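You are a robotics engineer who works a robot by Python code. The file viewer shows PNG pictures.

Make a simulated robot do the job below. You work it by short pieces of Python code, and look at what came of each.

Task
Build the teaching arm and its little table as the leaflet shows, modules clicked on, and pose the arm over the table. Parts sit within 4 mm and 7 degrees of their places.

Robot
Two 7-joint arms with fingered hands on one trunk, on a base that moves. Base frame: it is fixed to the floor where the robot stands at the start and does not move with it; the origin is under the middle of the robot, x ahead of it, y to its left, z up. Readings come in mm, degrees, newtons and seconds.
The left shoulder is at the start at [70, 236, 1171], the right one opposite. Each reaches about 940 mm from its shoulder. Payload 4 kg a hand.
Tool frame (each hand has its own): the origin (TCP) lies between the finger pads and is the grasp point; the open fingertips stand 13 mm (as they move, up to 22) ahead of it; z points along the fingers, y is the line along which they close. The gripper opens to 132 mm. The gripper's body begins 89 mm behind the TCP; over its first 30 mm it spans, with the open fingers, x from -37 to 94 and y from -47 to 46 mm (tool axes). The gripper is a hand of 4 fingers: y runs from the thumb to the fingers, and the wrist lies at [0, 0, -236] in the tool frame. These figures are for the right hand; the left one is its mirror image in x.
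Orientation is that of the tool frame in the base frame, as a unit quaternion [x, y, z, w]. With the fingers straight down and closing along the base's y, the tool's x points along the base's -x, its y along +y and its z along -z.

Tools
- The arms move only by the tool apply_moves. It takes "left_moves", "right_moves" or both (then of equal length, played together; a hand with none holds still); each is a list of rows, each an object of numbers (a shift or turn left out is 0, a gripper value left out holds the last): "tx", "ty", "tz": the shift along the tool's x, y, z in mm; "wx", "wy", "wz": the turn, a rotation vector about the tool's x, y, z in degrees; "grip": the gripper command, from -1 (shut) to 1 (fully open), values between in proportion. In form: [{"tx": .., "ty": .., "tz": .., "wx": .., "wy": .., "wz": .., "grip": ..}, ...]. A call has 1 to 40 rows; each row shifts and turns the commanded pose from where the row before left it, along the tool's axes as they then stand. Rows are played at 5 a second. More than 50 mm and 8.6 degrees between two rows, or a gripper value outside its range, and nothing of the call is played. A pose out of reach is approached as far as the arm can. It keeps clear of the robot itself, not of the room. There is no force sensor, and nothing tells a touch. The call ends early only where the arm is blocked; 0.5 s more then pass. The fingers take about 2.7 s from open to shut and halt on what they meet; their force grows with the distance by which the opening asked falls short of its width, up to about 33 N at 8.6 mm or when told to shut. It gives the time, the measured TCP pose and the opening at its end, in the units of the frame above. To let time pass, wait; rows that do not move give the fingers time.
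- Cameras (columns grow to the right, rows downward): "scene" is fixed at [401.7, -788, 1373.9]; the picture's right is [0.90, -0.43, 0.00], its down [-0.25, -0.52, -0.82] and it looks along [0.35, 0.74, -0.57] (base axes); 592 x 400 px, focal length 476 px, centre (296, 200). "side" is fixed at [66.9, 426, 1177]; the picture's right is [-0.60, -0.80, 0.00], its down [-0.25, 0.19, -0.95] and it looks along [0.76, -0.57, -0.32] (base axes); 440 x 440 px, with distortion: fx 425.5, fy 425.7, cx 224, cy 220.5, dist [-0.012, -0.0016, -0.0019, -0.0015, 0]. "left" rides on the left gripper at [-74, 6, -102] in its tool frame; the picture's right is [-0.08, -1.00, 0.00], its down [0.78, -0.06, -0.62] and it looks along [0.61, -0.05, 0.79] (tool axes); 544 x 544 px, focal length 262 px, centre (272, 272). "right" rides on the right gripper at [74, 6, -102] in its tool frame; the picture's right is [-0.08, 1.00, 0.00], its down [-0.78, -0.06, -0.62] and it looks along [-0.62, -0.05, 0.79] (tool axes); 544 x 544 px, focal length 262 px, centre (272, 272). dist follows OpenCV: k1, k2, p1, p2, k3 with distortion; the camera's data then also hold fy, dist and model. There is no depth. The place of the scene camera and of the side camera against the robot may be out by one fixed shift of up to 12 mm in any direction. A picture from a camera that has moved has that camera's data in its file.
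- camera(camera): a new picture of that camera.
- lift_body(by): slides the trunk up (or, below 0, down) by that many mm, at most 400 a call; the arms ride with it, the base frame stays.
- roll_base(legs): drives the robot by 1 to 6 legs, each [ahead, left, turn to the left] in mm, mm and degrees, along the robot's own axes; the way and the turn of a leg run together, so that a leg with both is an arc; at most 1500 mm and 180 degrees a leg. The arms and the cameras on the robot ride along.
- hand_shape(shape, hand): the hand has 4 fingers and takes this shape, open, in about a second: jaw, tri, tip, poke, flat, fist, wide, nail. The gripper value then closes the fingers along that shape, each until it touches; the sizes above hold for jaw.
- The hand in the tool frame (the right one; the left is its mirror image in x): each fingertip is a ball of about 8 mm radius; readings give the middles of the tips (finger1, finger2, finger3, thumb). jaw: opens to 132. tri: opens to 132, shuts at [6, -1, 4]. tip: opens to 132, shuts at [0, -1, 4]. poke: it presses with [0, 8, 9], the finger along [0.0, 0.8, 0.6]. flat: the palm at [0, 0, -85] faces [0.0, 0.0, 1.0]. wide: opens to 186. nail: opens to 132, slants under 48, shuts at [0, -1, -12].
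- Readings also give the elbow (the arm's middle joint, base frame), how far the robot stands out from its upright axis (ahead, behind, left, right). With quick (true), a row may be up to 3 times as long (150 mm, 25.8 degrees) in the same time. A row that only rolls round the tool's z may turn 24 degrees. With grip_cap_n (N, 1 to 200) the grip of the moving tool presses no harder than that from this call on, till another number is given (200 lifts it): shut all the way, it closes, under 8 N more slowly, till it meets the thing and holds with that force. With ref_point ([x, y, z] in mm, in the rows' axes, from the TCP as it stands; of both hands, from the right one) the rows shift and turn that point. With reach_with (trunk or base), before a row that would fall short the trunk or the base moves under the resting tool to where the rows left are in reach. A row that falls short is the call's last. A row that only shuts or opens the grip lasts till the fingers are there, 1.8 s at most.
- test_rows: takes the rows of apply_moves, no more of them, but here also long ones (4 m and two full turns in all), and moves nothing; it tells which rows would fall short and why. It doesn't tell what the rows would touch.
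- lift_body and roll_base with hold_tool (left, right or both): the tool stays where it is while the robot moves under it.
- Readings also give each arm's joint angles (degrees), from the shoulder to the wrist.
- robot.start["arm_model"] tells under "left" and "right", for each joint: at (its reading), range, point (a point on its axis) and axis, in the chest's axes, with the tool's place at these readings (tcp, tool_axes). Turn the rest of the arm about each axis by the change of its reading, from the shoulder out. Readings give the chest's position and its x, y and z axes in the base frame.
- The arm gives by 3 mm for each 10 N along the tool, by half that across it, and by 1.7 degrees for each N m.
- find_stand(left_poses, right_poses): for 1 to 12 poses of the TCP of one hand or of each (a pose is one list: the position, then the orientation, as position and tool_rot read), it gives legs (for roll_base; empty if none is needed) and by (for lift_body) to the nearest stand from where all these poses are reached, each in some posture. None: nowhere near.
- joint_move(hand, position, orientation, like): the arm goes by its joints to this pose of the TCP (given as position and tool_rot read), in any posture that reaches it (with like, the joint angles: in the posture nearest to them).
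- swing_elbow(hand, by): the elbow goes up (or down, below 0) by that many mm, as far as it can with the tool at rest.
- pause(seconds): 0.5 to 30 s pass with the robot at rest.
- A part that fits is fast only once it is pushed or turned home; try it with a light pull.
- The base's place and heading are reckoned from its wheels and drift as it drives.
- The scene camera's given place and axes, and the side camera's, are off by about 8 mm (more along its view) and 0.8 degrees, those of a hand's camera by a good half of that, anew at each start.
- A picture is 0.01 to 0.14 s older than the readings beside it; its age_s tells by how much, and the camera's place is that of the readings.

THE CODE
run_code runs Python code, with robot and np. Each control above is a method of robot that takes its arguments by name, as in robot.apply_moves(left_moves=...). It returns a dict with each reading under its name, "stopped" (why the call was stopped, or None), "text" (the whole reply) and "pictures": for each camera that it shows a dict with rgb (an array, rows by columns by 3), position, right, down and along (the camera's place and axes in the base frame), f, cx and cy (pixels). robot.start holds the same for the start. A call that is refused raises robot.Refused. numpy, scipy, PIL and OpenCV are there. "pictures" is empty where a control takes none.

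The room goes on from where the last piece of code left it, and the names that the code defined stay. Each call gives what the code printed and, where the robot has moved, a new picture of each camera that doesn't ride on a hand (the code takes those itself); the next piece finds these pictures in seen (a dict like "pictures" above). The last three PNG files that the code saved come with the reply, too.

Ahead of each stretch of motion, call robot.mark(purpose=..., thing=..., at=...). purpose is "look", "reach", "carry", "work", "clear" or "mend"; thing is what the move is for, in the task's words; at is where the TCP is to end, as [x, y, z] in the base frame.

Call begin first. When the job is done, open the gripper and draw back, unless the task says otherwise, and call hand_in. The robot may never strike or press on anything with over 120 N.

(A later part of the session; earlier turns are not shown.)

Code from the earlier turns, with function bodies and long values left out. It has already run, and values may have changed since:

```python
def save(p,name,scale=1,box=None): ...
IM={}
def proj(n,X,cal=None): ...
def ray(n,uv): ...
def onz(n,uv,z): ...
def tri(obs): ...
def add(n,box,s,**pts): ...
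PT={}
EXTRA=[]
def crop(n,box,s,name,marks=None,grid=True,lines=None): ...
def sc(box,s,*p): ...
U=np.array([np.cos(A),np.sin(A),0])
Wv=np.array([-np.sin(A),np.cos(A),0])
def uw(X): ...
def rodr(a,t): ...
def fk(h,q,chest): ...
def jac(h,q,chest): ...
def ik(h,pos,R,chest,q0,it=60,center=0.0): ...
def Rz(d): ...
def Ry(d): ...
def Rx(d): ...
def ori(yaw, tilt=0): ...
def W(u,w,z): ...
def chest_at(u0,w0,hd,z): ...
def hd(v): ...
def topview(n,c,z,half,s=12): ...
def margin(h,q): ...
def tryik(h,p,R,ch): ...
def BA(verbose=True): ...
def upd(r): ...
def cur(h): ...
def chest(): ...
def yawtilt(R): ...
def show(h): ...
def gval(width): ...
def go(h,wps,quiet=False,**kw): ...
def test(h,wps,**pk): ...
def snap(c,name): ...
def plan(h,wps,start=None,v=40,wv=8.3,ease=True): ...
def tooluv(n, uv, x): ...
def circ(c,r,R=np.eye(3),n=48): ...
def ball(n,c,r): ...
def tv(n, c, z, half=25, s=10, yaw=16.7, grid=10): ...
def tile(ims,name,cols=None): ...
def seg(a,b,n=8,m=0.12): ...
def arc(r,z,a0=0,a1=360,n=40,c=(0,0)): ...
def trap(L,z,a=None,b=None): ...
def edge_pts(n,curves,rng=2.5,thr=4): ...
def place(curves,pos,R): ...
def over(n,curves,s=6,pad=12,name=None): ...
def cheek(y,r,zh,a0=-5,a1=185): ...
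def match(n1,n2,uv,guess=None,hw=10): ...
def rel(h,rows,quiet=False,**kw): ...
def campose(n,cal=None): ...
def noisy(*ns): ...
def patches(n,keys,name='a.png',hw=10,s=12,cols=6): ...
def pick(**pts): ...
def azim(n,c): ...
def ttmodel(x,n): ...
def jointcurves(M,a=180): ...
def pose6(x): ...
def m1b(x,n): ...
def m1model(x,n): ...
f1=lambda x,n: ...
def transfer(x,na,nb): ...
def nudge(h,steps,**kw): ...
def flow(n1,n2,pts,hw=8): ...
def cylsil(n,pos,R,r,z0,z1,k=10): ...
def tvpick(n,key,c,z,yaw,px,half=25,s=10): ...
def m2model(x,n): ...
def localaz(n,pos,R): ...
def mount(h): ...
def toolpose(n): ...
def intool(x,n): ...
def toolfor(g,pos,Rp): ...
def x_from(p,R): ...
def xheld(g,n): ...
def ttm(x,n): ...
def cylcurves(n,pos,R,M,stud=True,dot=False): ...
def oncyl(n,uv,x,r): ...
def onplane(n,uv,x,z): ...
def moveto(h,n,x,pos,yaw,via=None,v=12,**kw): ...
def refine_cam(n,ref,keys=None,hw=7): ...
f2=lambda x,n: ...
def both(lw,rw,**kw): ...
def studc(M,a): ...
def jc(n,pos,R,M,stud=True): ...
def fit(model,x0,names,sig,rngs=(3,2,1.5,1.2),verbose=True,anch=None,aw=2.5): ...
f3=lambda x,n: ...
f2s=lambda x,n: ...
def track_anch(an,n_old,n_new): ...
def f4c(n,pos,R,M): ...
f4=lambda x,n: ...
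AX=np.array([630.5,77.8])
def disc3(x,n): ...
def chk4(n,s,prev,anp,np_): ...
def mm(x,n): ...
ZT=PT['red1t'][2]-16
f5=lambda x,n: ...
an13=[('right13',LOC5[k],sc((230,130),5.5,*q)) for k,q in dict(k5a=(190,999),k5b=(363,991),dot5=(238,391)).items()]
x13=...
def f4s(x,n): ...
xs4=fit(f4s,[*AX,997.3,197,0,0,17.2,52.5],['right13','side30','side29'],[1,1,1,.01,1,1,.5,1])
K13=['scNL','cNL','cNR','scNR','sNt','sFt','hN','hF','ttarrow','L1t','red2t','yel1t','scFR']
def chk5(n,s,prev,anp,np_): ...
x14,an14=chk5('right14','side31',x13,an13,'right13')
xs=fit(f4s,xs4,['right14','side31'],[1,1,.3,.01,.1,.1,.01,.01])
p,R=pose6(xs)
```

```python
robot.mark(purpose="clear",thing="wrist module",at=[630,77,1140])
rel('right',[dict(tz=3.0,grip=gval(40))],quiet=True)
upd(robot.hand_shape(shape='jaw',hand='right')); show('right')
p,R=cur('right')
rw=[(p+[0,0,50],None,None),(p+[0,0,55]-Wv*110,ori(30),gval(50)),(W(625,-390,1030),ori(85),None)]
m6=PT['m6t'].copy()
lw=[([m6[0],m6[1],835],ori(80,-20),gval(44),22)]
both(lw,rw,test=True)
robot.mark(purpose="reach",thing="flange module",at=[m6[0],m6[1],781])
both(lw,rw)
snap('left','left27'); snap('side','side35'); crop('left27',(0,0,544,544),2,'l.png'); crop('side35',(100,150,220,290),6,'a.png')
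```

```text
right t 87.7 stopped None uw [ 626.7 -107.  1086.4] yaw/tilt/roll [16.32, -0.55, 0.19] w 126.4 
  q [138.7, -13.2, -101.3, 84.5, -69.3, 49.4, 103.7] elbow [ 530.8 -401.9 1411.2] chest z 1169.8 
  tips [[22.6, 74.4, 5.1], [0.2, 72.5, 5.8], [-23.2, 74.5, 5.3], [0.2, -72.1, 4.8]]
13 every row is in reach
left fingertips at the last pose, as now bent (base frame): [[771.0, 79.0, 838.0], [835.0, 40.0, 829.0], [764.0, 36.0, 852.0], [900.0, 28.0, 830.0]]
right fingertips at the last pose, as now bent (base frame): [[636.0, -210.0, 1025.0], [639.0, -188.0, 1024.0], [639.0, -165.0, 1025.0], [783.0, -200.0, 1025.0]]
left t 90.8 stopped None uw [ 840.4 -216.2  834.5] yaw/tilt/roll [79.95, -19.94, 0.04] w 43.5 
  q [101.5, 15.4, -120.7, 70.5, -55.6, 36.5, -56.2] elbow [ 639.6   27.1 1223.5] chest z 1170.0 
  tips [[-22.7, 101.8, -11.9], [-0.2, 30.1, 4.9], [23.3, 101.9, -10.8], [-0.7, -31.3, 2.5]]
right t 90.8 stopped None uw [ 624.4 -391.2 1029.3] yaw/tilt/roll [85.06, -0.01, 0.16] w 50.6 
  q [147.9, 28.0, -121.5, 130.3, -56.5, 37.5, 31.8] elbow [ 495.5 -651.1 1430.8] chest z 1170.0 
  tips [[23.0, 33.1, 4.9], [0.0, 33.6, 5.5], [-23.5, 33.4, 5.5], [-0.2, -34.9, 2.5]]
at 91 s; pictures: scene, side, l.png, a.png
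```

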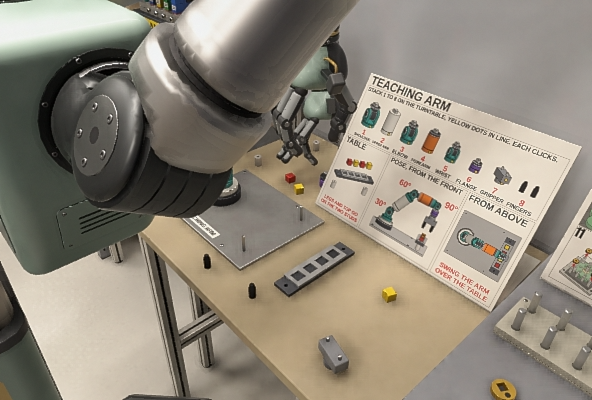

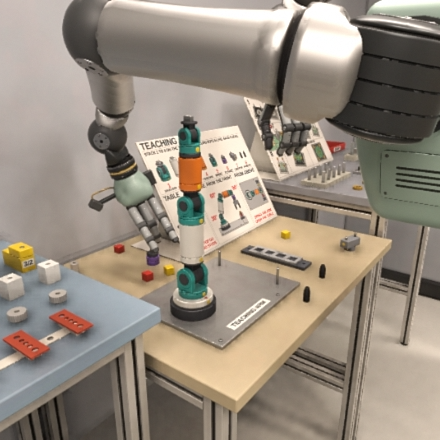

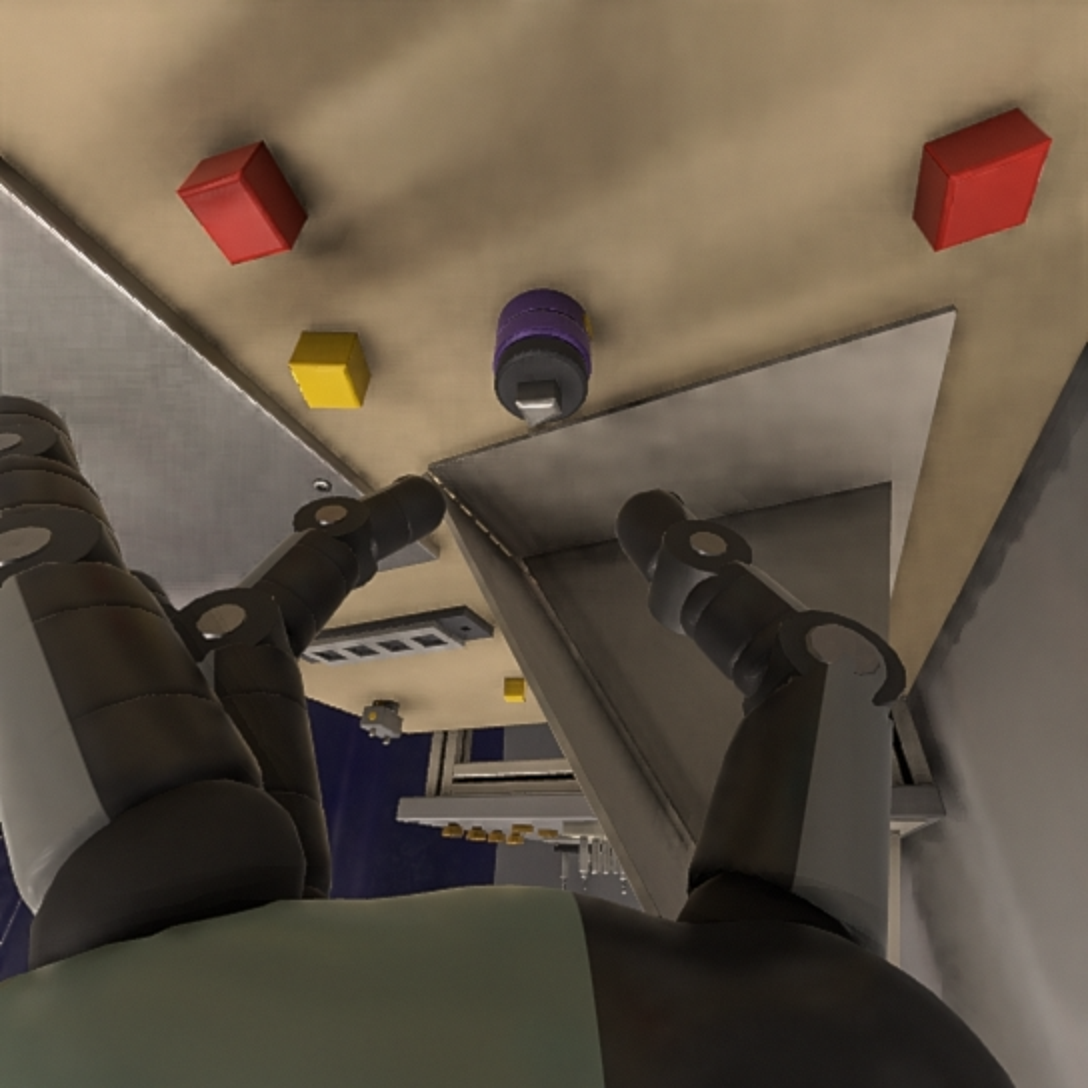

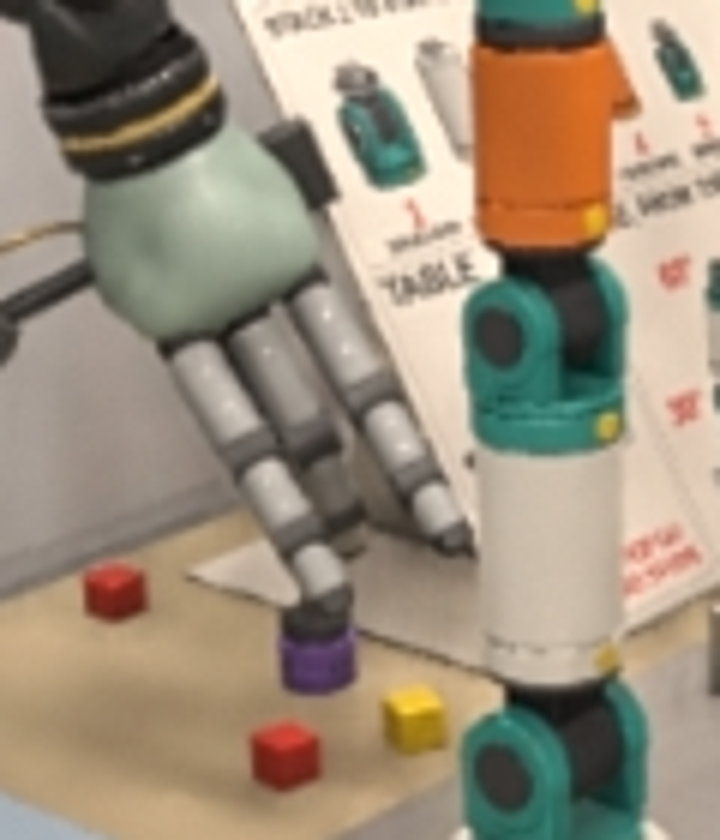

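```python
noisy('left27')
add('left27',(0,0),2,scFR=(322,485),footc=(955,309),yel2t=(514,695))
BA(['m6t'])
M6=dict(r=13.5,Ho=20,rt=12.2,H=27)
def f6c(n,pos,R,M):
    a=localaz(n,pos,R)
    if IM[n][0] in('side','scene'): return place(cylsil(n,pos,R,M['r'],2,M['Ho']-2,8)+[arc(M['r'],0,a-60,a+60,12)],pos,R)
    return place(cylsil(n,pos,R,M['r'],8,M['Ho']-1,6)+[arc(M['rt'],M['H'],a+95,a+145,10),arc(M['rt'],M['H'],a-145,a-95,10),arc(M['r'],0,a-60,a+40,16),arc(M['rt'],M['Ho'],a-60,a+60,16)],pos,R)
def mm(x,n): return f6c(n,*pose6(x),dict(r=x[6],Ho=x[7],rt=x[8],H=x[9]))
x=fit(mm,[*PT['m6t'][:2],ZT,17,0,0,13.5,20,12.2,27],['left27','left21','left9','left2','side29'],[2,2,.1,.01,.01,.01,1,2,1,2],rngs=(4,3,2,1.5)); xm6=x[:6]
M6.update(r=x[6],Ho=x[7],rt=x[8],H=x[9]); f6=lambda x,n: f6c(n,*pose6(x),M6)
tile([over('left27',f6(xm6,'left27'),s=7),tv('left27',xm6,ZT+34,half=16,s=16,yaw=17),tv('left21',xm6,ZT+34,half=16,s=16,yaw=17)],'a.png')
```

```text
m6t [867.9  36.1 797.7] [ 841.7 -214.9  797.7] {'scene0': 0.6, 'side0': 0.4, 'left2': 0.6, 'left21': 0.1, 'left26': 0.4}
scene [2.08, -5.15, 8.07, -0.0, -0.19, -1.24]
side [1.44, 2.06, -23.0, -0.74, -0.5, -0.36]
left [3.64, 0.67, -6.81, -0.04, -0.12, 0.01]
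right [-0.59, 2.77, 7.2, -0.11, -0.29, 0.15]
drift [-4.75, 7.28, 0.12, -0.01, 0.03, 0.79]
fit [868.42, 35.95, 761.82, 17.0, -0.0, 0.0, 14.54, 20.12, 13.46, 27.53] sd [0.05, 0.08, 0.18, 0.01, 0.01, 0.01, 0.07, 0.28, 0.13, 0.32] rms 0.36 anch []
at 91 s; pictures: a.png
```

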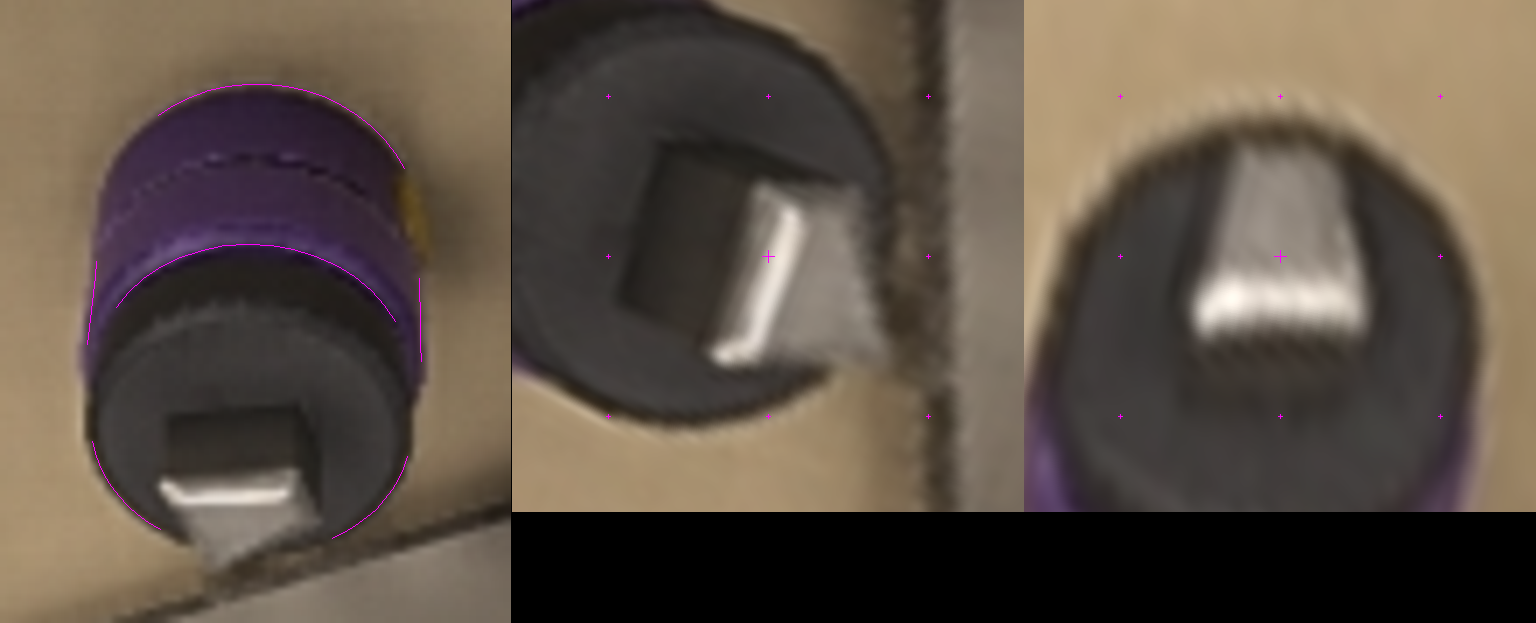

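```python
EXTRA[:]=[lambda cal,D:[(D['scNR'][2]-770.0)/0.05]]
BA(['m6t','red1t','ttarrow']); ZT=PT['red1t'][2]-16; print(ZT)
x=fit(mm,[*PT['m6t'][:2],ZT,15,0,0,14.5,20,13.4,27.5],['left27','left21','left9','left2','side29'],[2,2,.05,.01,.01,.01,1,2,1,2],rngs=(3,2,1.5)); xm6=x[:6]
M6.update(r=x[6],Ho=x[7],rt=x[8],H=x[9])
Rg=ori(50,-20); pg=np.array([xm6[0],xm6[1],ZT+15.5])-Rg@[0,-0.5,3.5]
go('left',[(pg+[0,0,32],Rg,None),(pg,None,None,15)],start=toolpose('left27'))
snap('left','left28'); crop('left28',(0,0,544,544),2,'l.png'); crop('left28',(220,190,320,310),9,'a.png')
```

```text
m6t [867.9  36.  797.1] [ 841.7 -214.9  797.1] {'scene0': 0.6, 'side0': 0.4, 'left2': 0.6, 'left21': 0.1, 'left26': 0.4}
ttarrow [601.4  68.6 803.7] [ 595.7 -107.1  803.7] {'left1': 0.2, 'scene0': 0.2, 'side0': 0.3, 'left12': 0.1, 'right5': 0.0, 'left21': 0.2, 'right13': 0.2}
red1t [799.4  84.7 778.3] [ 790.  -148.6  778.3] {'left1': 0.3, 'scene0': 0.1, 'side0': 0.1, 'left2': 0.3, 'left21': 0.1, 'left26': 0.3}
scene [2.06, -4.66, 8.39, -0.0, -0.19, -1.24]
side [1.45, 2.62, -22.8, -0.74, -0.5, -0.36]
left [3.66, 0.29, -6.37, -0.04, -0.12, 0.01]
right [-0.6, 2.4, 7.65, -0.11, -0.29, 0.15]
drift [-4.75, 7.27, 0.11, -0.01, 0.03, 0.79]
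762.321618789607
fit [868.4, 36.13, 762.23, 15.0, 0.0, 0.0, 14.71, 19.44, 13.47, 26.74] sd [0.05, 0.08, 0.12, 0.01, 0.01, 0.01, 0.06, 0.27, 0.13, 0.3] rms 0.36 anch []
left t 92.9 stopped None uw [ 843.3 -212.1  779.6] yaw/tilt/roll [50.09, -19.9, 0.14] w 43.5 
  q [96.4, 0.1, -135.0, 50.1, -56.7, 52.1, -90.4] elbow [ 653.5  -59.6 1189.3] chest z 1168.0 
  tips [[-22.7, 101.8, -11.9], [-0.2, 30.1, 4.9], [23.3, 101.9, -10.8], [-0.7, -31.3, 2.5]]
at 93 s; pictures: scene, side, l.png, a.png
```

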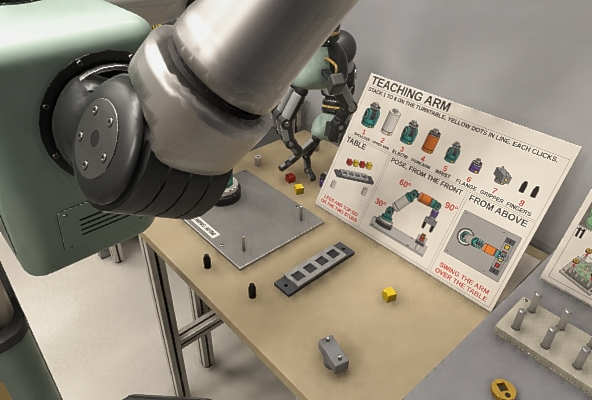

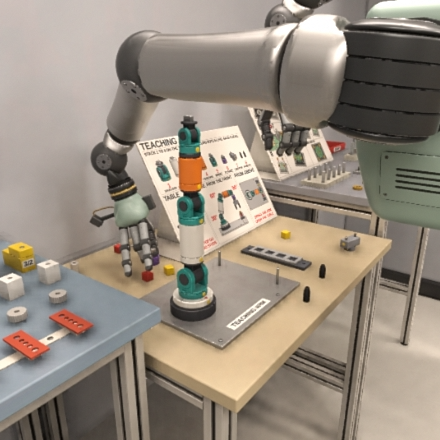

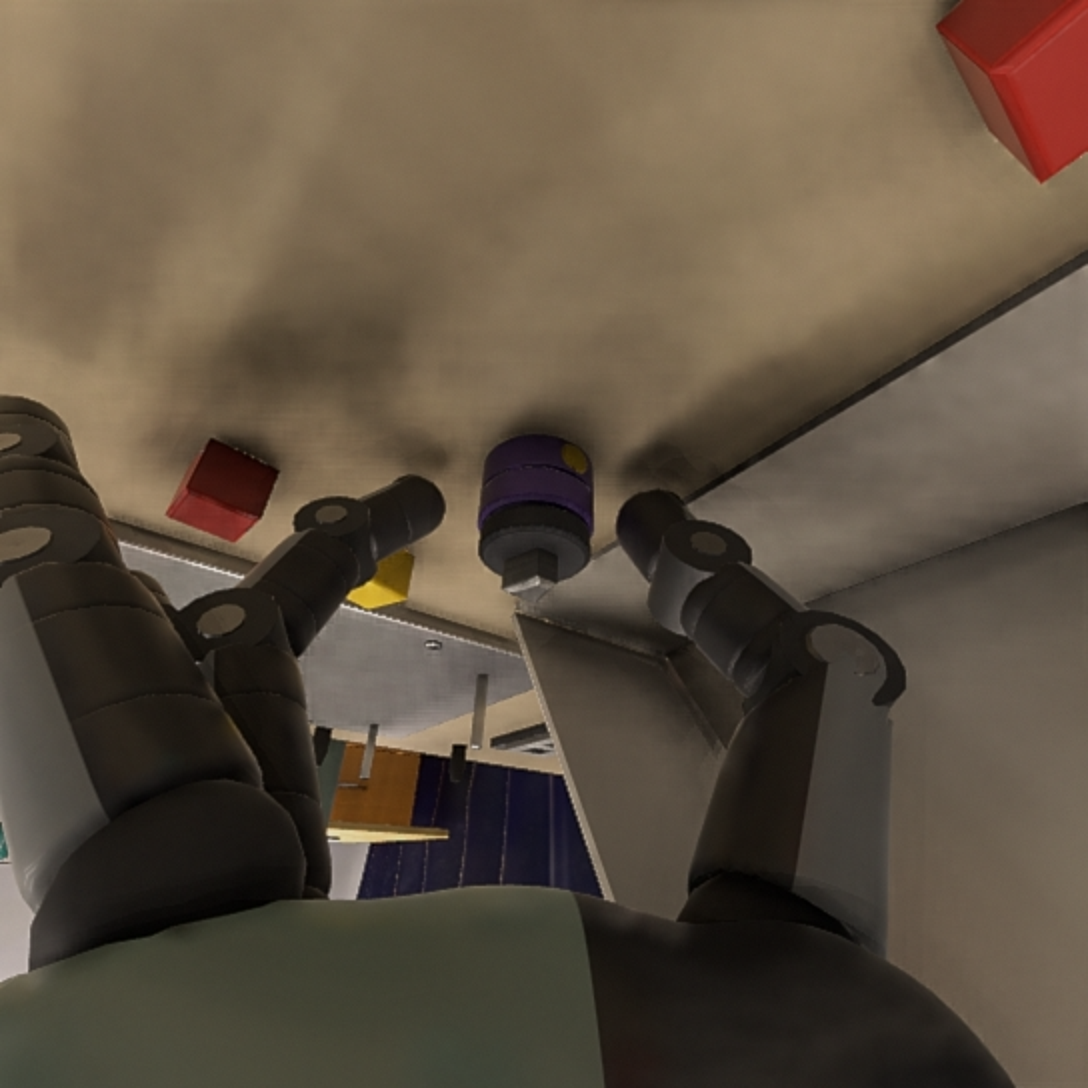

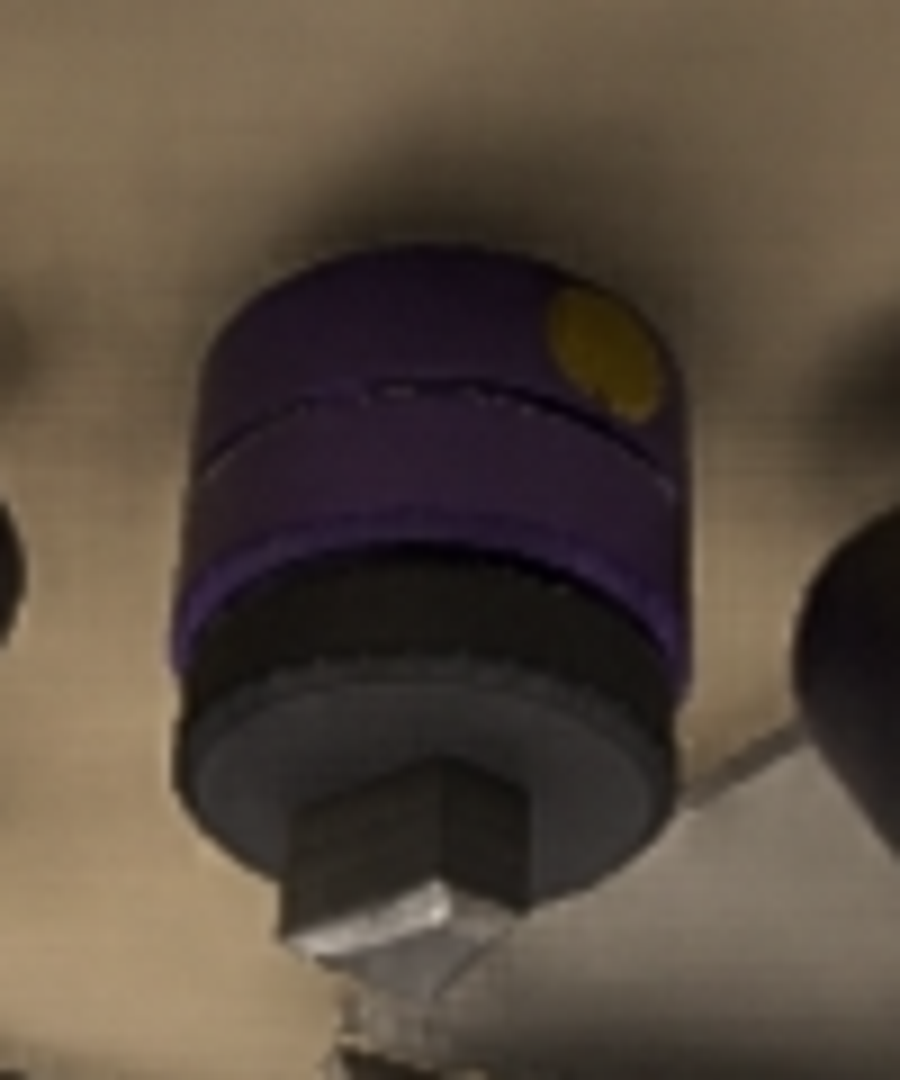

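```python
x28=fit(f6,xm6,['left28'],[1,1,.5,.01,.01,.01],rngs=(4,3,2,1.5))
print(intool(x28,'left28')[0])
b=(220,190)
print('dot',oncyl('left28',sc(b,9,605,355),x28,15.0))
for z in (34,35,36): print(z,[onplane('left28',sc(b,9,*q),x28,z) for q in [(279,940),(443,882),(528,912)]])
for z in (27,28,29): print(z,[onplane('left28',sc(b,9,*q),x28,z) for q in [(290,815),(443,758),(530,795)]])
over('left28',f6(x28,'left28'),name='a.png',s=8)
```

```text
fit [869.98, 35.88, 762.61, 15.0, -0.0, -0.0] sd [0.15, 0.18, 0.17, 0.01, 0.01, 0.01] rms 0.21 anch []
[-5.1 -1.5 17.2]
dot (np.float64(1.35), np.float64(5.2))
34 [array([-7.5,  3.8, 34. ]), array([ 3.7,  1.4, 34. ]), array([ 4.1, -4. , 34. ])]
35 [array([-5.8,  4.9, 35. ]), array([ 5.1,  2.5, 35. ]), array([ 5.6, -2.8, 35. ])]
36 [array([-4.2,  6. , 36. ]), array([ 6.6,  3.6, 36. ]), array([ 7. , -1.6, 36. ])]
27 [array([-6.3,  4.6, 27. ]), array([ 4.1,  2.1, 27. ]), array([ 4.3, -3.8, 27. ])]
28 [array([-4.8,  5.5, 28. ]), array([ 5.4,  3.1, 28. ]), array([ 5.6, -2.8, 28. ])]
29 [array([-3.3,  6.5, 29. ]), array([ 6.7,  4. , 29. ]), array([ 6.9, -1.7, 29. ])]
at 93 s; pictures: a.png
```

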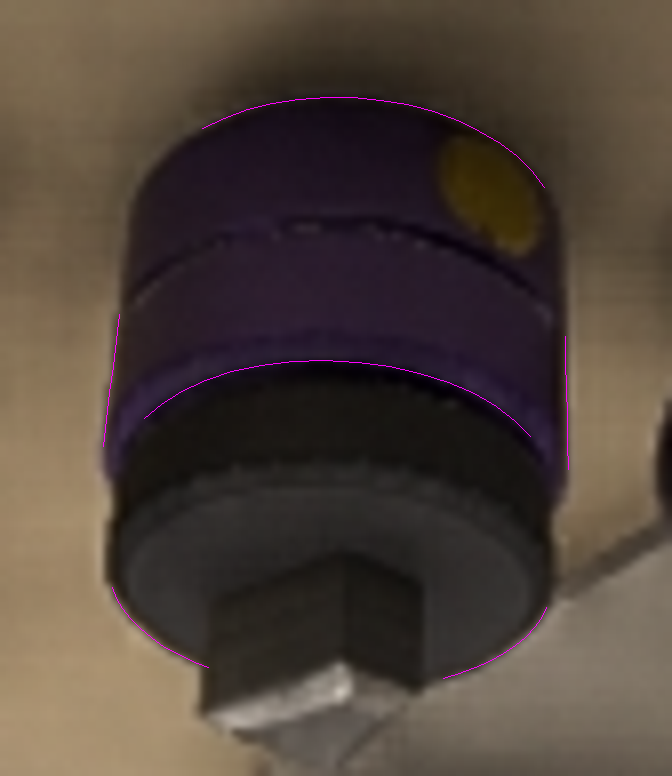

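```python
x28[3]=16.0
LOC6=dict(dot=np.array([15.0,0.1,5.2]))
LOC6.update({k:onplane('left28',sc(b,9,*q),x28,z) for k,q,z in [('A',(279,940),35.2),('B',(443,882),35.2),('C',(528,912),35.2),('Bb',(443,758),28)]})
rows=[dict(ty=-1.0,grip=gval(37)),dict(grip=gval(16))]
p,R=cur('left')
r2,_=plan('left',[(p+[0,0,12],None,None,12),(p+[0,0,35]+Wv*8,None,None),(p+[0,0,80]+Wv*55,None,None)])
robot.mark(purpose="carry",thing="flange module",at=[AX[0],AX[1],1125])
rel('left',rows+r2)
snap('left','left29'); crop('left29',(220,190,320,310),9,'a.png')
```

```text
left t 95.4 stopped None uw [ 845.  -157.   860.3] yaw/tilt/roll [50.09, -19.9, 0.14] w 25.5 
  q [106.8, 7.9, -135.2, 59.7, -60.9, 54.8, -93.8] elbow [ 643.6  -11.2 1249.2] chest z 1168.1 
  tips [[-22.8, 79.1, 3.2], [-0.7, 19.4, 4.6], [22.7, 81.6, 1.2], [0.6, -20.2, 2.5]]
at 95 s; pictures: scene, side, a.png
```

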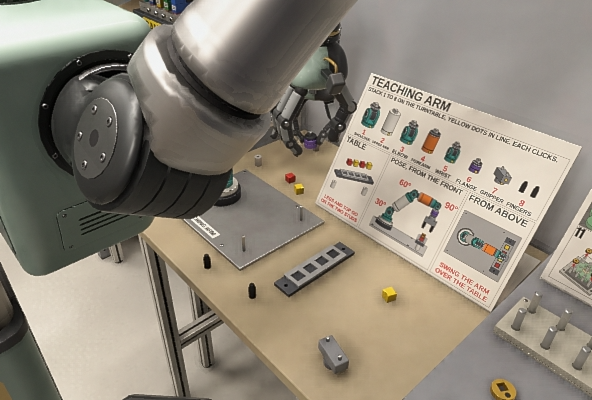

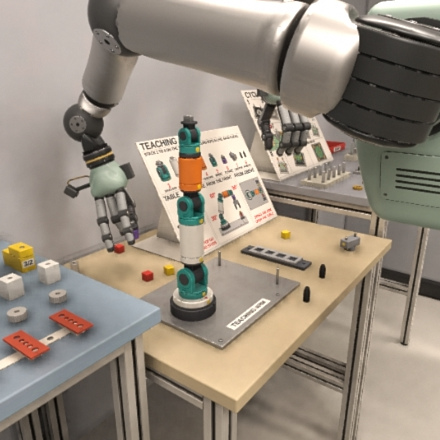

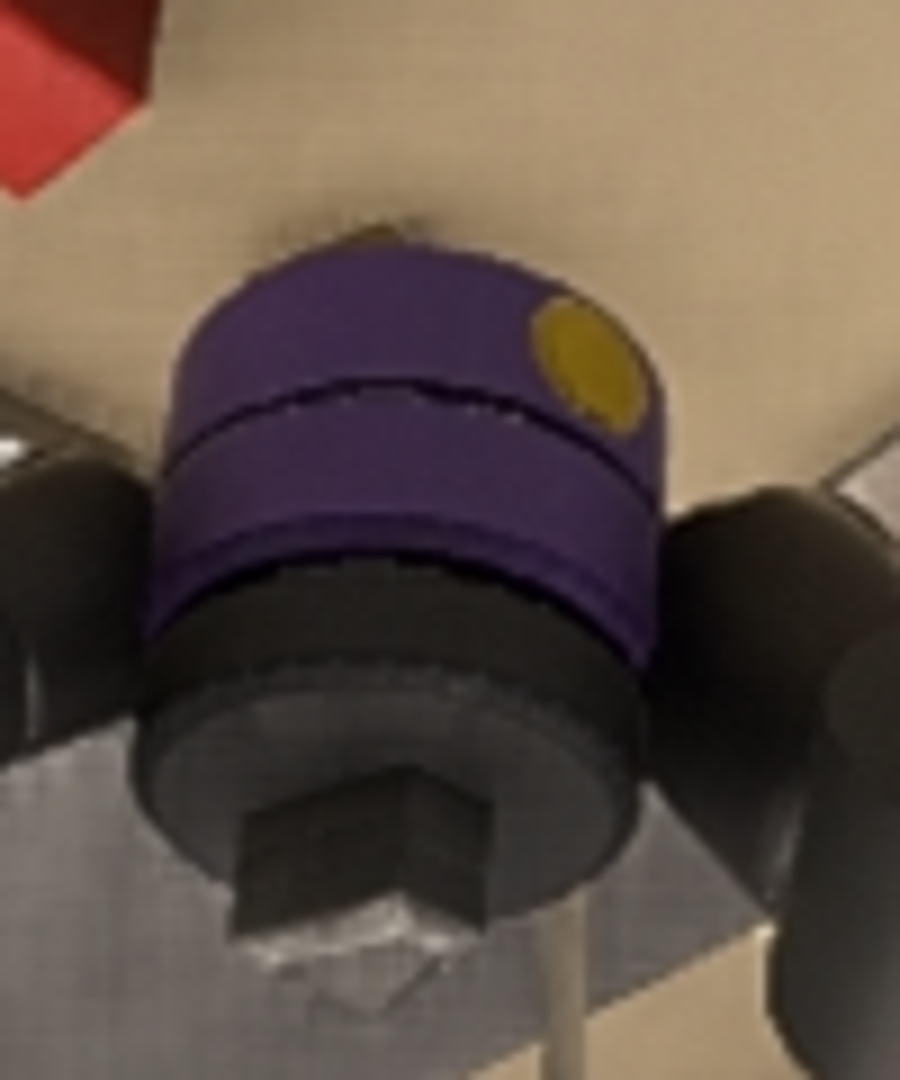

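```python
an29=[('left29',LOC6[k],sc(b,9,*q)) for k,q in dict(dot=(589,366),A=(228,937),B=(403,893),C=(486,932),Bb=(408,765)).items()]
x29=fit(f6,transfer(x28,'left28','left29'),['left29'],[2,2,2,4,4,4],anch=an29)
g6=intool(x29,'left29'); Z5=1057.3+0.9+48
pt,Rt=toolfor(g6,[*AX,Z5+22],Rz(196.8)); print(uw(pt),yawtilt(Rt))
c0=chest()
for du in (0,-50,-100):
  for dz in (-80,0,60,120,200,280):
    ch=(c0[0]+[0,0,dz]+U*du,c0[1]); q0=np.array([145,43,-111,134,-73,36,125.])
    q,e,P=ik('left',pt,Rt,ch,q0,center=10,it=120); q2,e2,_=ik('left',pt-[0,0,28],Rt,ch,q0,center=10,it=120); print(du,dz,round(e),round(e2),np.round(q),uw(P[3]))
```

```text
fit [853.94, 91.16, 842.73, 12.71, -0.93, -1.28] sd [0.16, 0.22, 0.18, 0.58, 0.3, 0.25] rms 0.47 anch [0.1, 0.3, 0.2, 0.7, -0.1, 0.1, -0.1, -0.4, -0.1, 0.3]
[ 626.  -106.3 1144.7] (np.float64(-125.73438373934776), np.float64(-19.957590755518115), np.float64(1.7173609823022562))
0 -80 73 0 [ 153.   40. -100.  125.  -81.   40.  122.] [ 436.4  157.6 1341.9]
0 0 0 0 [ 157.   31. -106.  130.  -83.   40.  127.] [ 435.4  111.8 1452.5]
0 60 0 0 [ 147.   32. -104.  137.  -82.   31.  136.] [ 477.7  116.7 1486.1]
0 120 0 29 [ 140.   30. -107.  142.  -79.   21.  143.] [ 511.8  109.1 1524.8]
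0 200 32 31 [ 131.   22. -118.  134.  -73.   14.  142.] [ 564.4   63.  1576.5]
0 280 0 0 [ 118.   21. -121.  142.  -75.   -9.  152.] [ 606.3   62.3 1589.9]
-50 -80 0 0 [ 166.   22. -120.  111.  -82.   46.  108.] [ 349.1   65.  1406.4]
-50 0 0 0 [ 154.   28. -112.  122.  -83.   35.  120.] [ 406.4   97.4 1449.6]
-50 60 0 0 [ 145.   30. -109.  128.  -82.   26.  127.] [ 444.3  106.7 1480.4]
-50 120 0 0 [ 137.   29. -111.  132.  -79.   18.  133.] [ 476.2  105.4 1513.9]
-50 200 0 0 [ 127.   27. -115.  134.  -77.    4.  138.] [ 518.8   94.9 1550.7]
-50 280 0 0 [ 115.   25. -119.  132.  -76.   -9.  140.] [ 556.6   83.1 1570.9]
-100 -80 0 0 [ 161.   19. -123.  101.  -83.   43.  102.] [ 330.6   45.7 1401.5]
-100 0 0 0 [ 150.   25. -115.  112.  -83.   31.  113.] [ 380.4   81.4 1443.2]
-100 60 0 0 [ 142.   27. -113.  118.  -82.   23.  120.] [ 412.2   93.4 1473.8]
-100 120 0 0 [ 134.   28. -113.  122.  -80.   15.  125.] [ 441.3   97.1 1503.7]
-100 200 0 0 [ 124.   27. -115.  124.  -78.    3.  129.] [ 478.6   94.9 1535.8]
-100 280 0 0 [ 112.   26. -117.  122.  -77.   -9.  130.] [ 509.6   90.6 1554.7]
at 95 s; pictures: none, as the robot has not moved
```

```python
upd(robot.lift_body(by=60)); show('left'); show('right')
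p,R=cur('left')
wps=[(W(815,-120,1040),Rz(-115)@Rt,None,45),(W(730,-105,pt[2]+12),Rz(-45)@Rt,None,45),(pt+[0,0,2],Rt,None)]
test('left',wps); test('left',wps+[(pt-[0,0,28],None,None)])
```

```text
left t 96.7 stopped None uw [ 844.6 -158.3  917.8] yaw/tilt/roll [50.09, -19.9, 0.14] w 25.5 
  q [105.5, 7.9, -133.5, 58.4, -63.4, 53.6, -95.7] elbow [ 644.1  -11.1 1308.5] chest z 1230.8 
  tips [[-23.7, 78.9, 4.4], [-0.7, 19.4, 4.6], [22.4, 82.1, 2.7], [0.6, -20.2, 2.5]]
right t 96.7 stopped None uw [ 624.7 -390.9 1088.3] yaw/tilt/roll [84.97, -0.01, 0.16] w 50.6 
  q [148.4, 27.9, -122.4, 130.5, -55.5, 37.4, 32.2] elbow [ 497.8 -646.2 1495. ] chest z 1230.8 
  tips [[23.0, 33.1, 4.9], [0.0, 33.6, 5.5], [-23.5, 33.4, 5.5], [-0.2, -34.9, 2.5]]
25 rows: every row is in reach
left fingertips at the last pose, as now bent (base frame): [[682.0, 16.0, 1138.0], [646.0, 69.0, 1144.0], [708.0, 50.0, 1155.0], [614.0, 91.0, 1145.0]]
25 rows: every row is in reach
left fingertips at the last pose, as now bent (base frame): [[682.0, 16.0, 1108.0], [646.0, 68.0, 1114.0], [708.0, 50.0, 1125.0], [614.0, 91.0, 1115.0]]
at 97 s; pictures: scene, side
```

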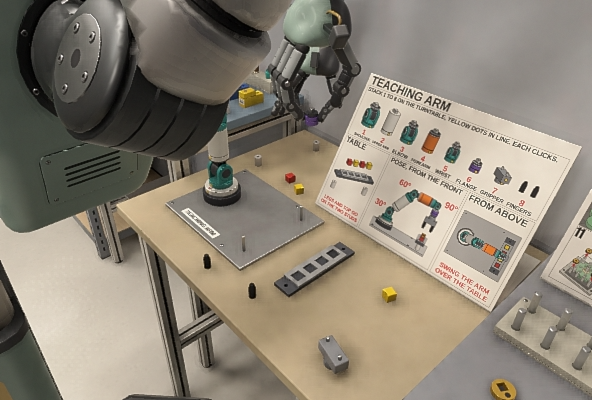

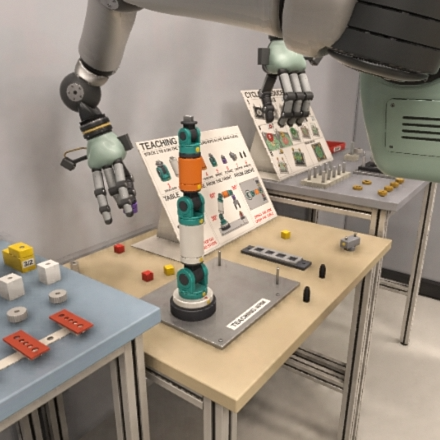

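```python
go('left',wps)
snap('left','left30'); snap('side','side36'); snap('scene','scene36'); crop('left30',(0,0,544,544),2,'l.png'); crop('side36',(140,50,250,205),6,'a.png')
```

```text
left t 102.1 stopped None uw [ 625.2 -106.3 1147.6] yaw/tilt/roll [-125.75, -20.02, 1.6] w 25.5 
  q [153.6, 30.3, -110.2, 137.6, -75.1, 32.4, 136.3] elbow [ 450.4  109.8 1508.2] chest z 1231.1 
  tips [[-23.1, 77.4, 4.4], [-0.7, 19.4, 4.6], [23.1, 77.7, 3.9], [0.6, -20.2, 2.5]]
at 102 s; pictures: scene, side, l.png, a.png
```

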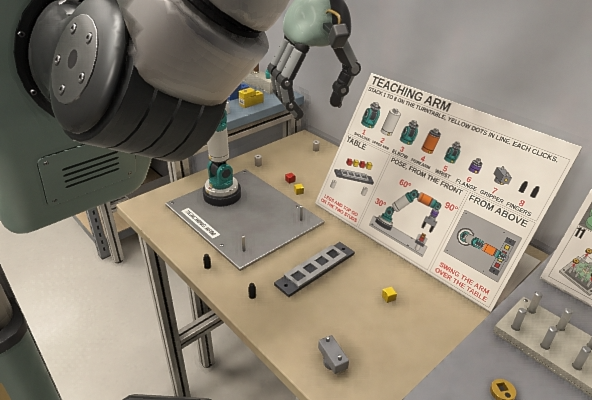

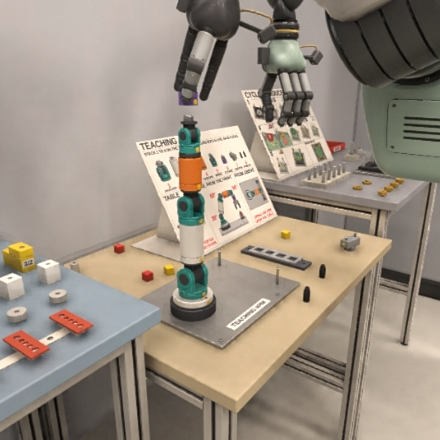

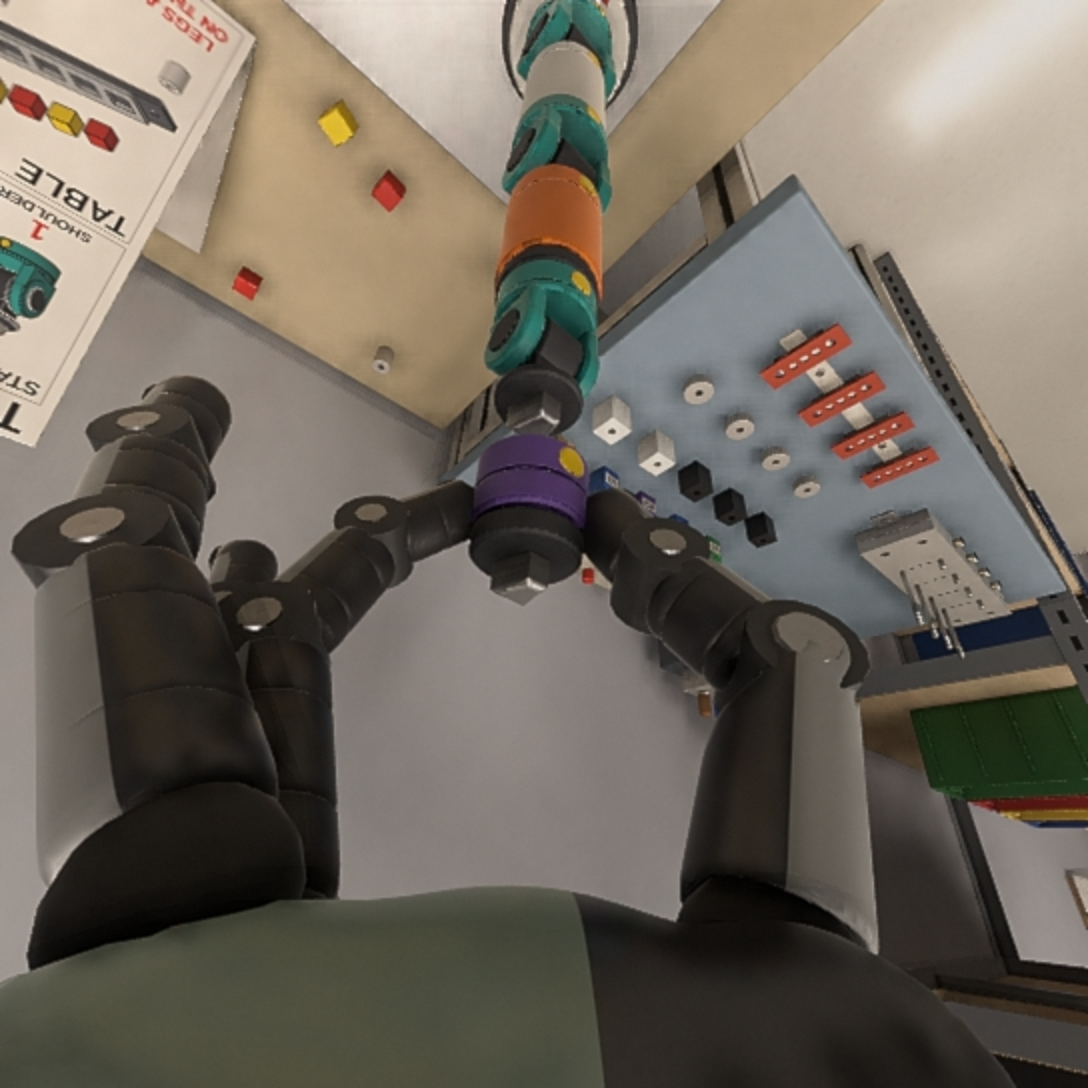

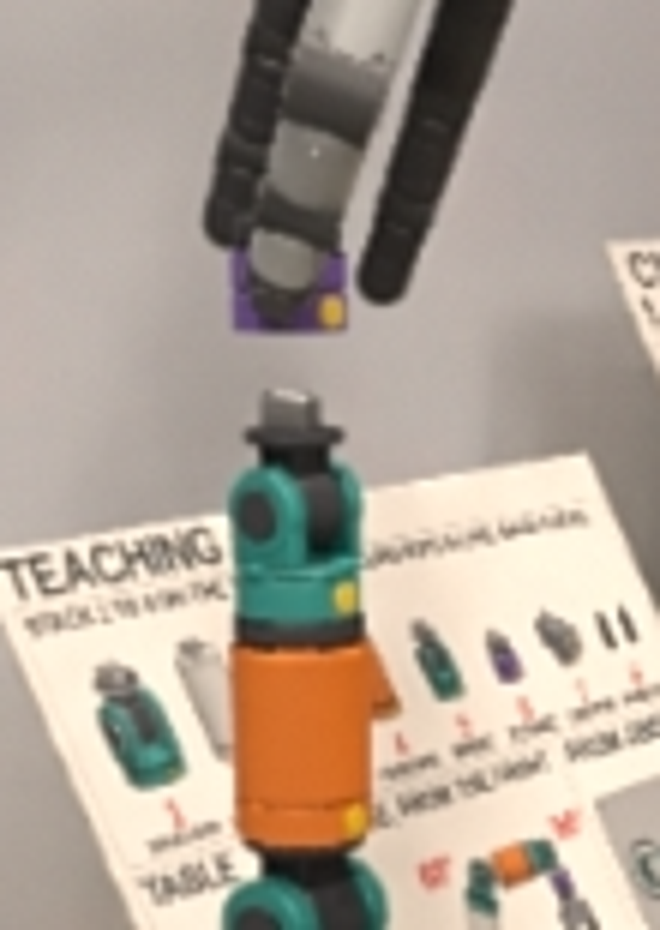

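```python
noisy('left30')
patches('left30',['yel1t','red1t','red2t','L2t','footc'],cols=5,hw=11,s=11)
crop('left30',(225,170,310,310),8,'b.png')
```

```text
at 102 s; pictures: a.png, b.png
```

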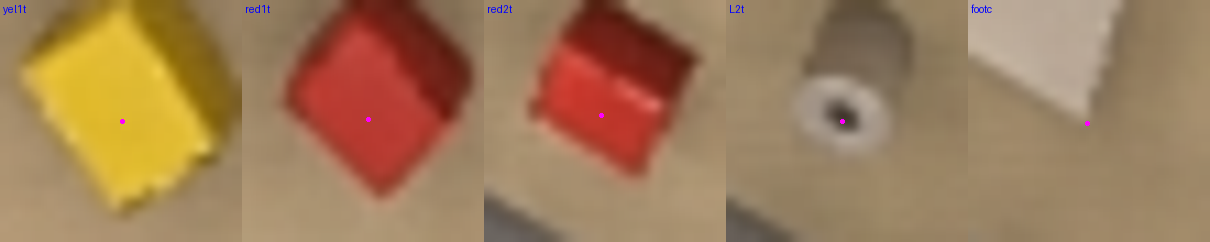

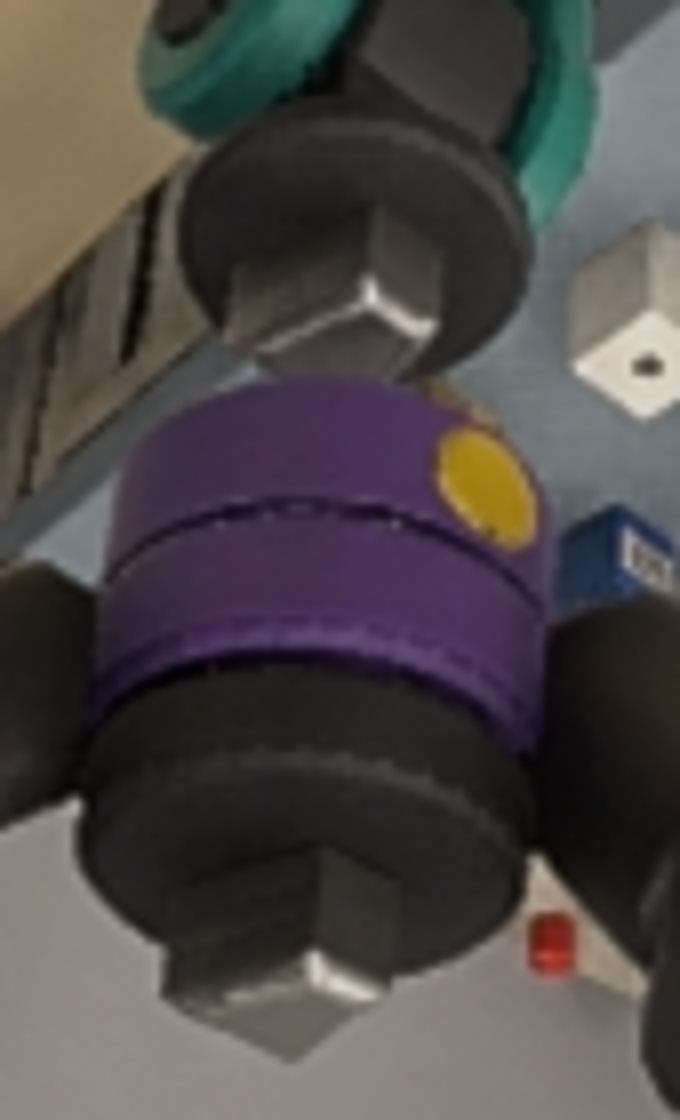

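```python
pick(yel1t=(121,110),red1t=(369,110),red2t=(600,112),L2t=(842,116),footc=(1086,121))
BA(['ttarrow'])
b2=(225,170)
an30=[('left30',LOC6[k],sc(b2,8,*q)) for k,q in dict(dot=(486,490),A=(160,993),B=(315,950),C=(390,988),Bb=(320,843)).items()]
x30=fit(f6,xheld(g6,'left30'),['left30','side36'],[2,2,2,4,4,4],anch=an30); print(xheld(g6,'left30'))
def disc5(x,n):
    pos=np.array(x[:3]); a=azim(n,pos); r=x[3]
    if n.startswith('side'): return place([seg(r*Rz(a+s)[:,0]-[0,0,2.5],r*Rz(a+s)[:,0],3,.2) for s in (90,-90)]+[arc(r,0,a+100,a+125,4),arc(r,0,a-125,a-100,4)],pos,np.eye(3))
    return place([arc(r,0,a+90,a+135,10),arc(r,0,a-135,a-90,10),arc(r,-3,a+45,a+80,8),arc(r,-3,a-80,a-45,8)],pos,np.eye(3))
xd=fit(disc5,[629.8,77.7,1106,12.5],['left30','side36','side35'],[2,2,2,.3])
for z in (6,7,8): print([onplane('left30',sc(b2,8,*q),[*xd[:3],197,0,0],z) for q in [(222,342),(370,278),(440,322)]])
tile([over('left30',f6(x30,'left30')+disc5(xd,'left30'),s=6),over('side36',f6(x30,'side36')+disc5(xd,'side36'),s=14)],'a.png')
```

```text
ttarrow [601.3  68.6 803.7] [ 595.7 -107.1  803.7] {'left1': 0.2, 'scene0': 0.2, 'side0': 0.3, 'left12': 0.1, 'right5': 0.0, 'left21': 0.2, 'right13': 0.2}
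scene [2.1, -4.72, 8.37, -0.01, -0.19, -1.24]
side [1.54, 2.67, -22.78, -0.74, -0.51, -0.37]
left [3.66, 0.26, -6.35, -0.05, -0.12, 0.01]
right [-0.61, 2.38, 7.66, -0.1, -0.29, 0.15]
drift [-4.72, 7.23, 0.12, -0.01, 0.03, 0.79]
fit [629.81, 77.82, 1130.5, 196.16, 0.43, 0.46] sd [0.13, 0.15, 0.13, 0.49, 0.29, 0.25] rms 0.44 anch [0.1, 0.0, 0.1, 0.5, -0.0, 0.6, -0.2, -0.2, 0.1, 0.0]
[ 629.8   77.7 1130.5  196.7    0.1    0.1]
fit [629.58, 77.13, 1105.63, 12.76] sd [0.14, 0.18, 0.22, 0.07] rms 0.38 anch []
[array([-7.9,  5.5,  6. ]), array([4.4, 1.8, 6. ]), array([ 4.7, -4.6,  6. ])]
[array([-7.,  6.,  7.]), array([5.1, 2.4, 7. ]), array([ 5.5, -3.9,  7. ])]
[array([-6.1,  6.6,  8. ]), array([5.9, 3. , 8. ]), array([ 6.2, -3.3,  8. ])]
at 102 s; pictures: a.png
```

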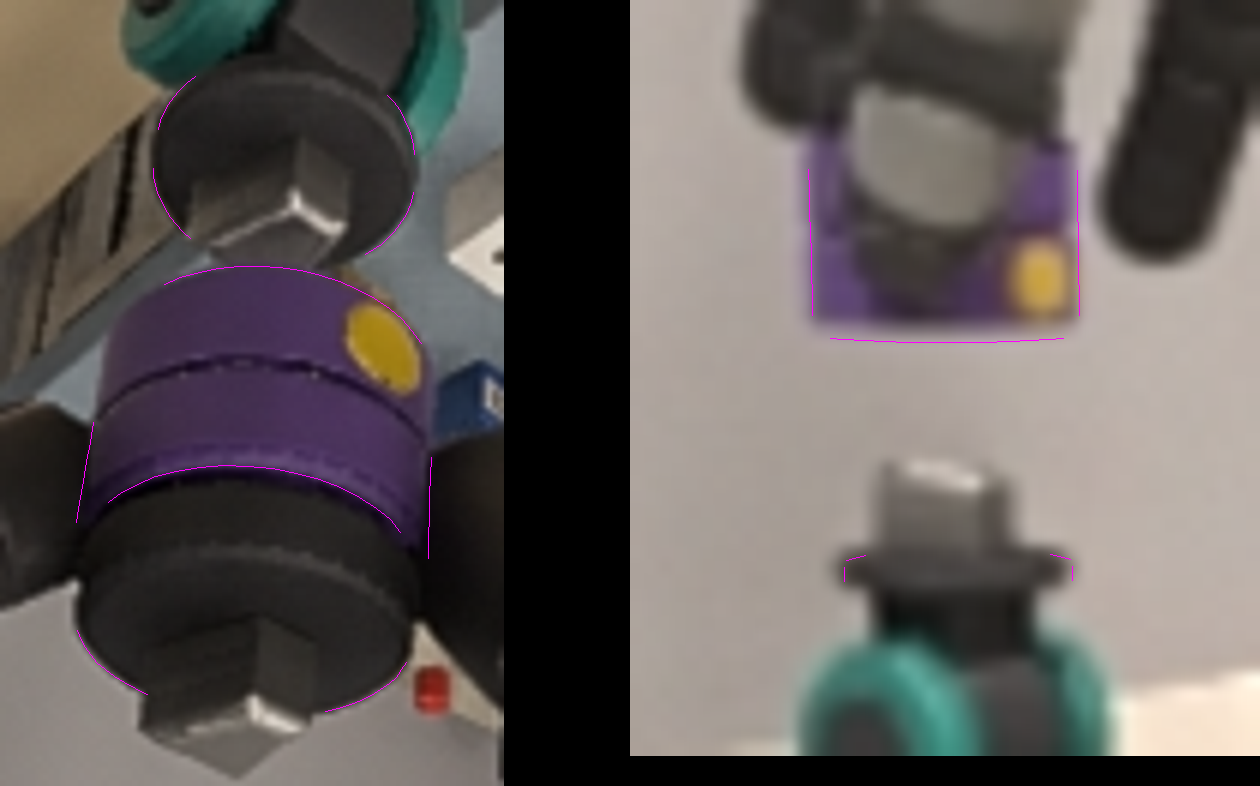

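```python
moveto('left','left30',x30,[629.6,77.15,1115.5],196.8,v=8)
K30=['yel1t','red1t','red2t','L2t','footc']
def chk6(n,s,prev,anp,np_):
    snap('left',n); snap('side',s); refine_cam(n,'left30',K30)
    an=track_anch(anp,np_,n); x=fit(f6,transfer(prev,np_,n),[n],[.4,.4,.4,1,1,1],anch=an); print('tool',toolpose(n)[0]); return x,an
x31,an31=chk6('left31','side37',x30,an30,'left30')
def disc5b(x,n):
    pos=np.array(x[:3]); a=azim(n,pos); return place([arc(12.76,-3,a+40,a+85,10),arc(12.76,-3,a-85,a-40,10)],pos,np.eye(3))
xd2=fit(disc5b,xd[:3],['left31'],[1,1,.05],rngs=(2,1.5))
tile([over('left31',f6(x31,'left31')+disc5b(xd2,'left31'),s=6),over('side37',f6(x31,'side37')+disc5(xd,'side37'),s=14)],'a.png')
```

```text
left t 103.1 stopped None uw [ 624.4 -104.8 1133.2] yaw/tilt/roll [-125.29, -19.53, 2.61] w 25.5 
  q [151.9, 31.0, -110.3, 139.4, -74.1, 30.0, 138.9] elbow [ 458.2  115.3 1501.2] chest z 1231.1 
  tips [[-23.1, 77.4, 4.4], [-0.7, 19.4, 4.6], [23.1, 77.7, 3.9], [0.6, -20.2, 2.5]]
cam 5 [0.1, 0.15, 0.1, -0.07, 0.03, 0.02] res [0.1, 0.3, 0.1, 0.1, 0.2]
fit [629.3, 76.92, 1116.26, 196.11, -1.03, 0.19] sd [0.15, 0.19, 0.16, 0.59, 0.31, 0.26] rms 0.56 anch [0.3, -0.2, 0.2, 0.5, -0.1, 0.7, -1.1, -0.7, 0.2, -0.2]
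tool [ 628.8   77.5 1133. ]
fit [629.99, 76.6, 1105.63] sd [0.13, 0.16, 0.05] rms 0.38 anch []
at 103 s; pictures: scene, side, a.png
```

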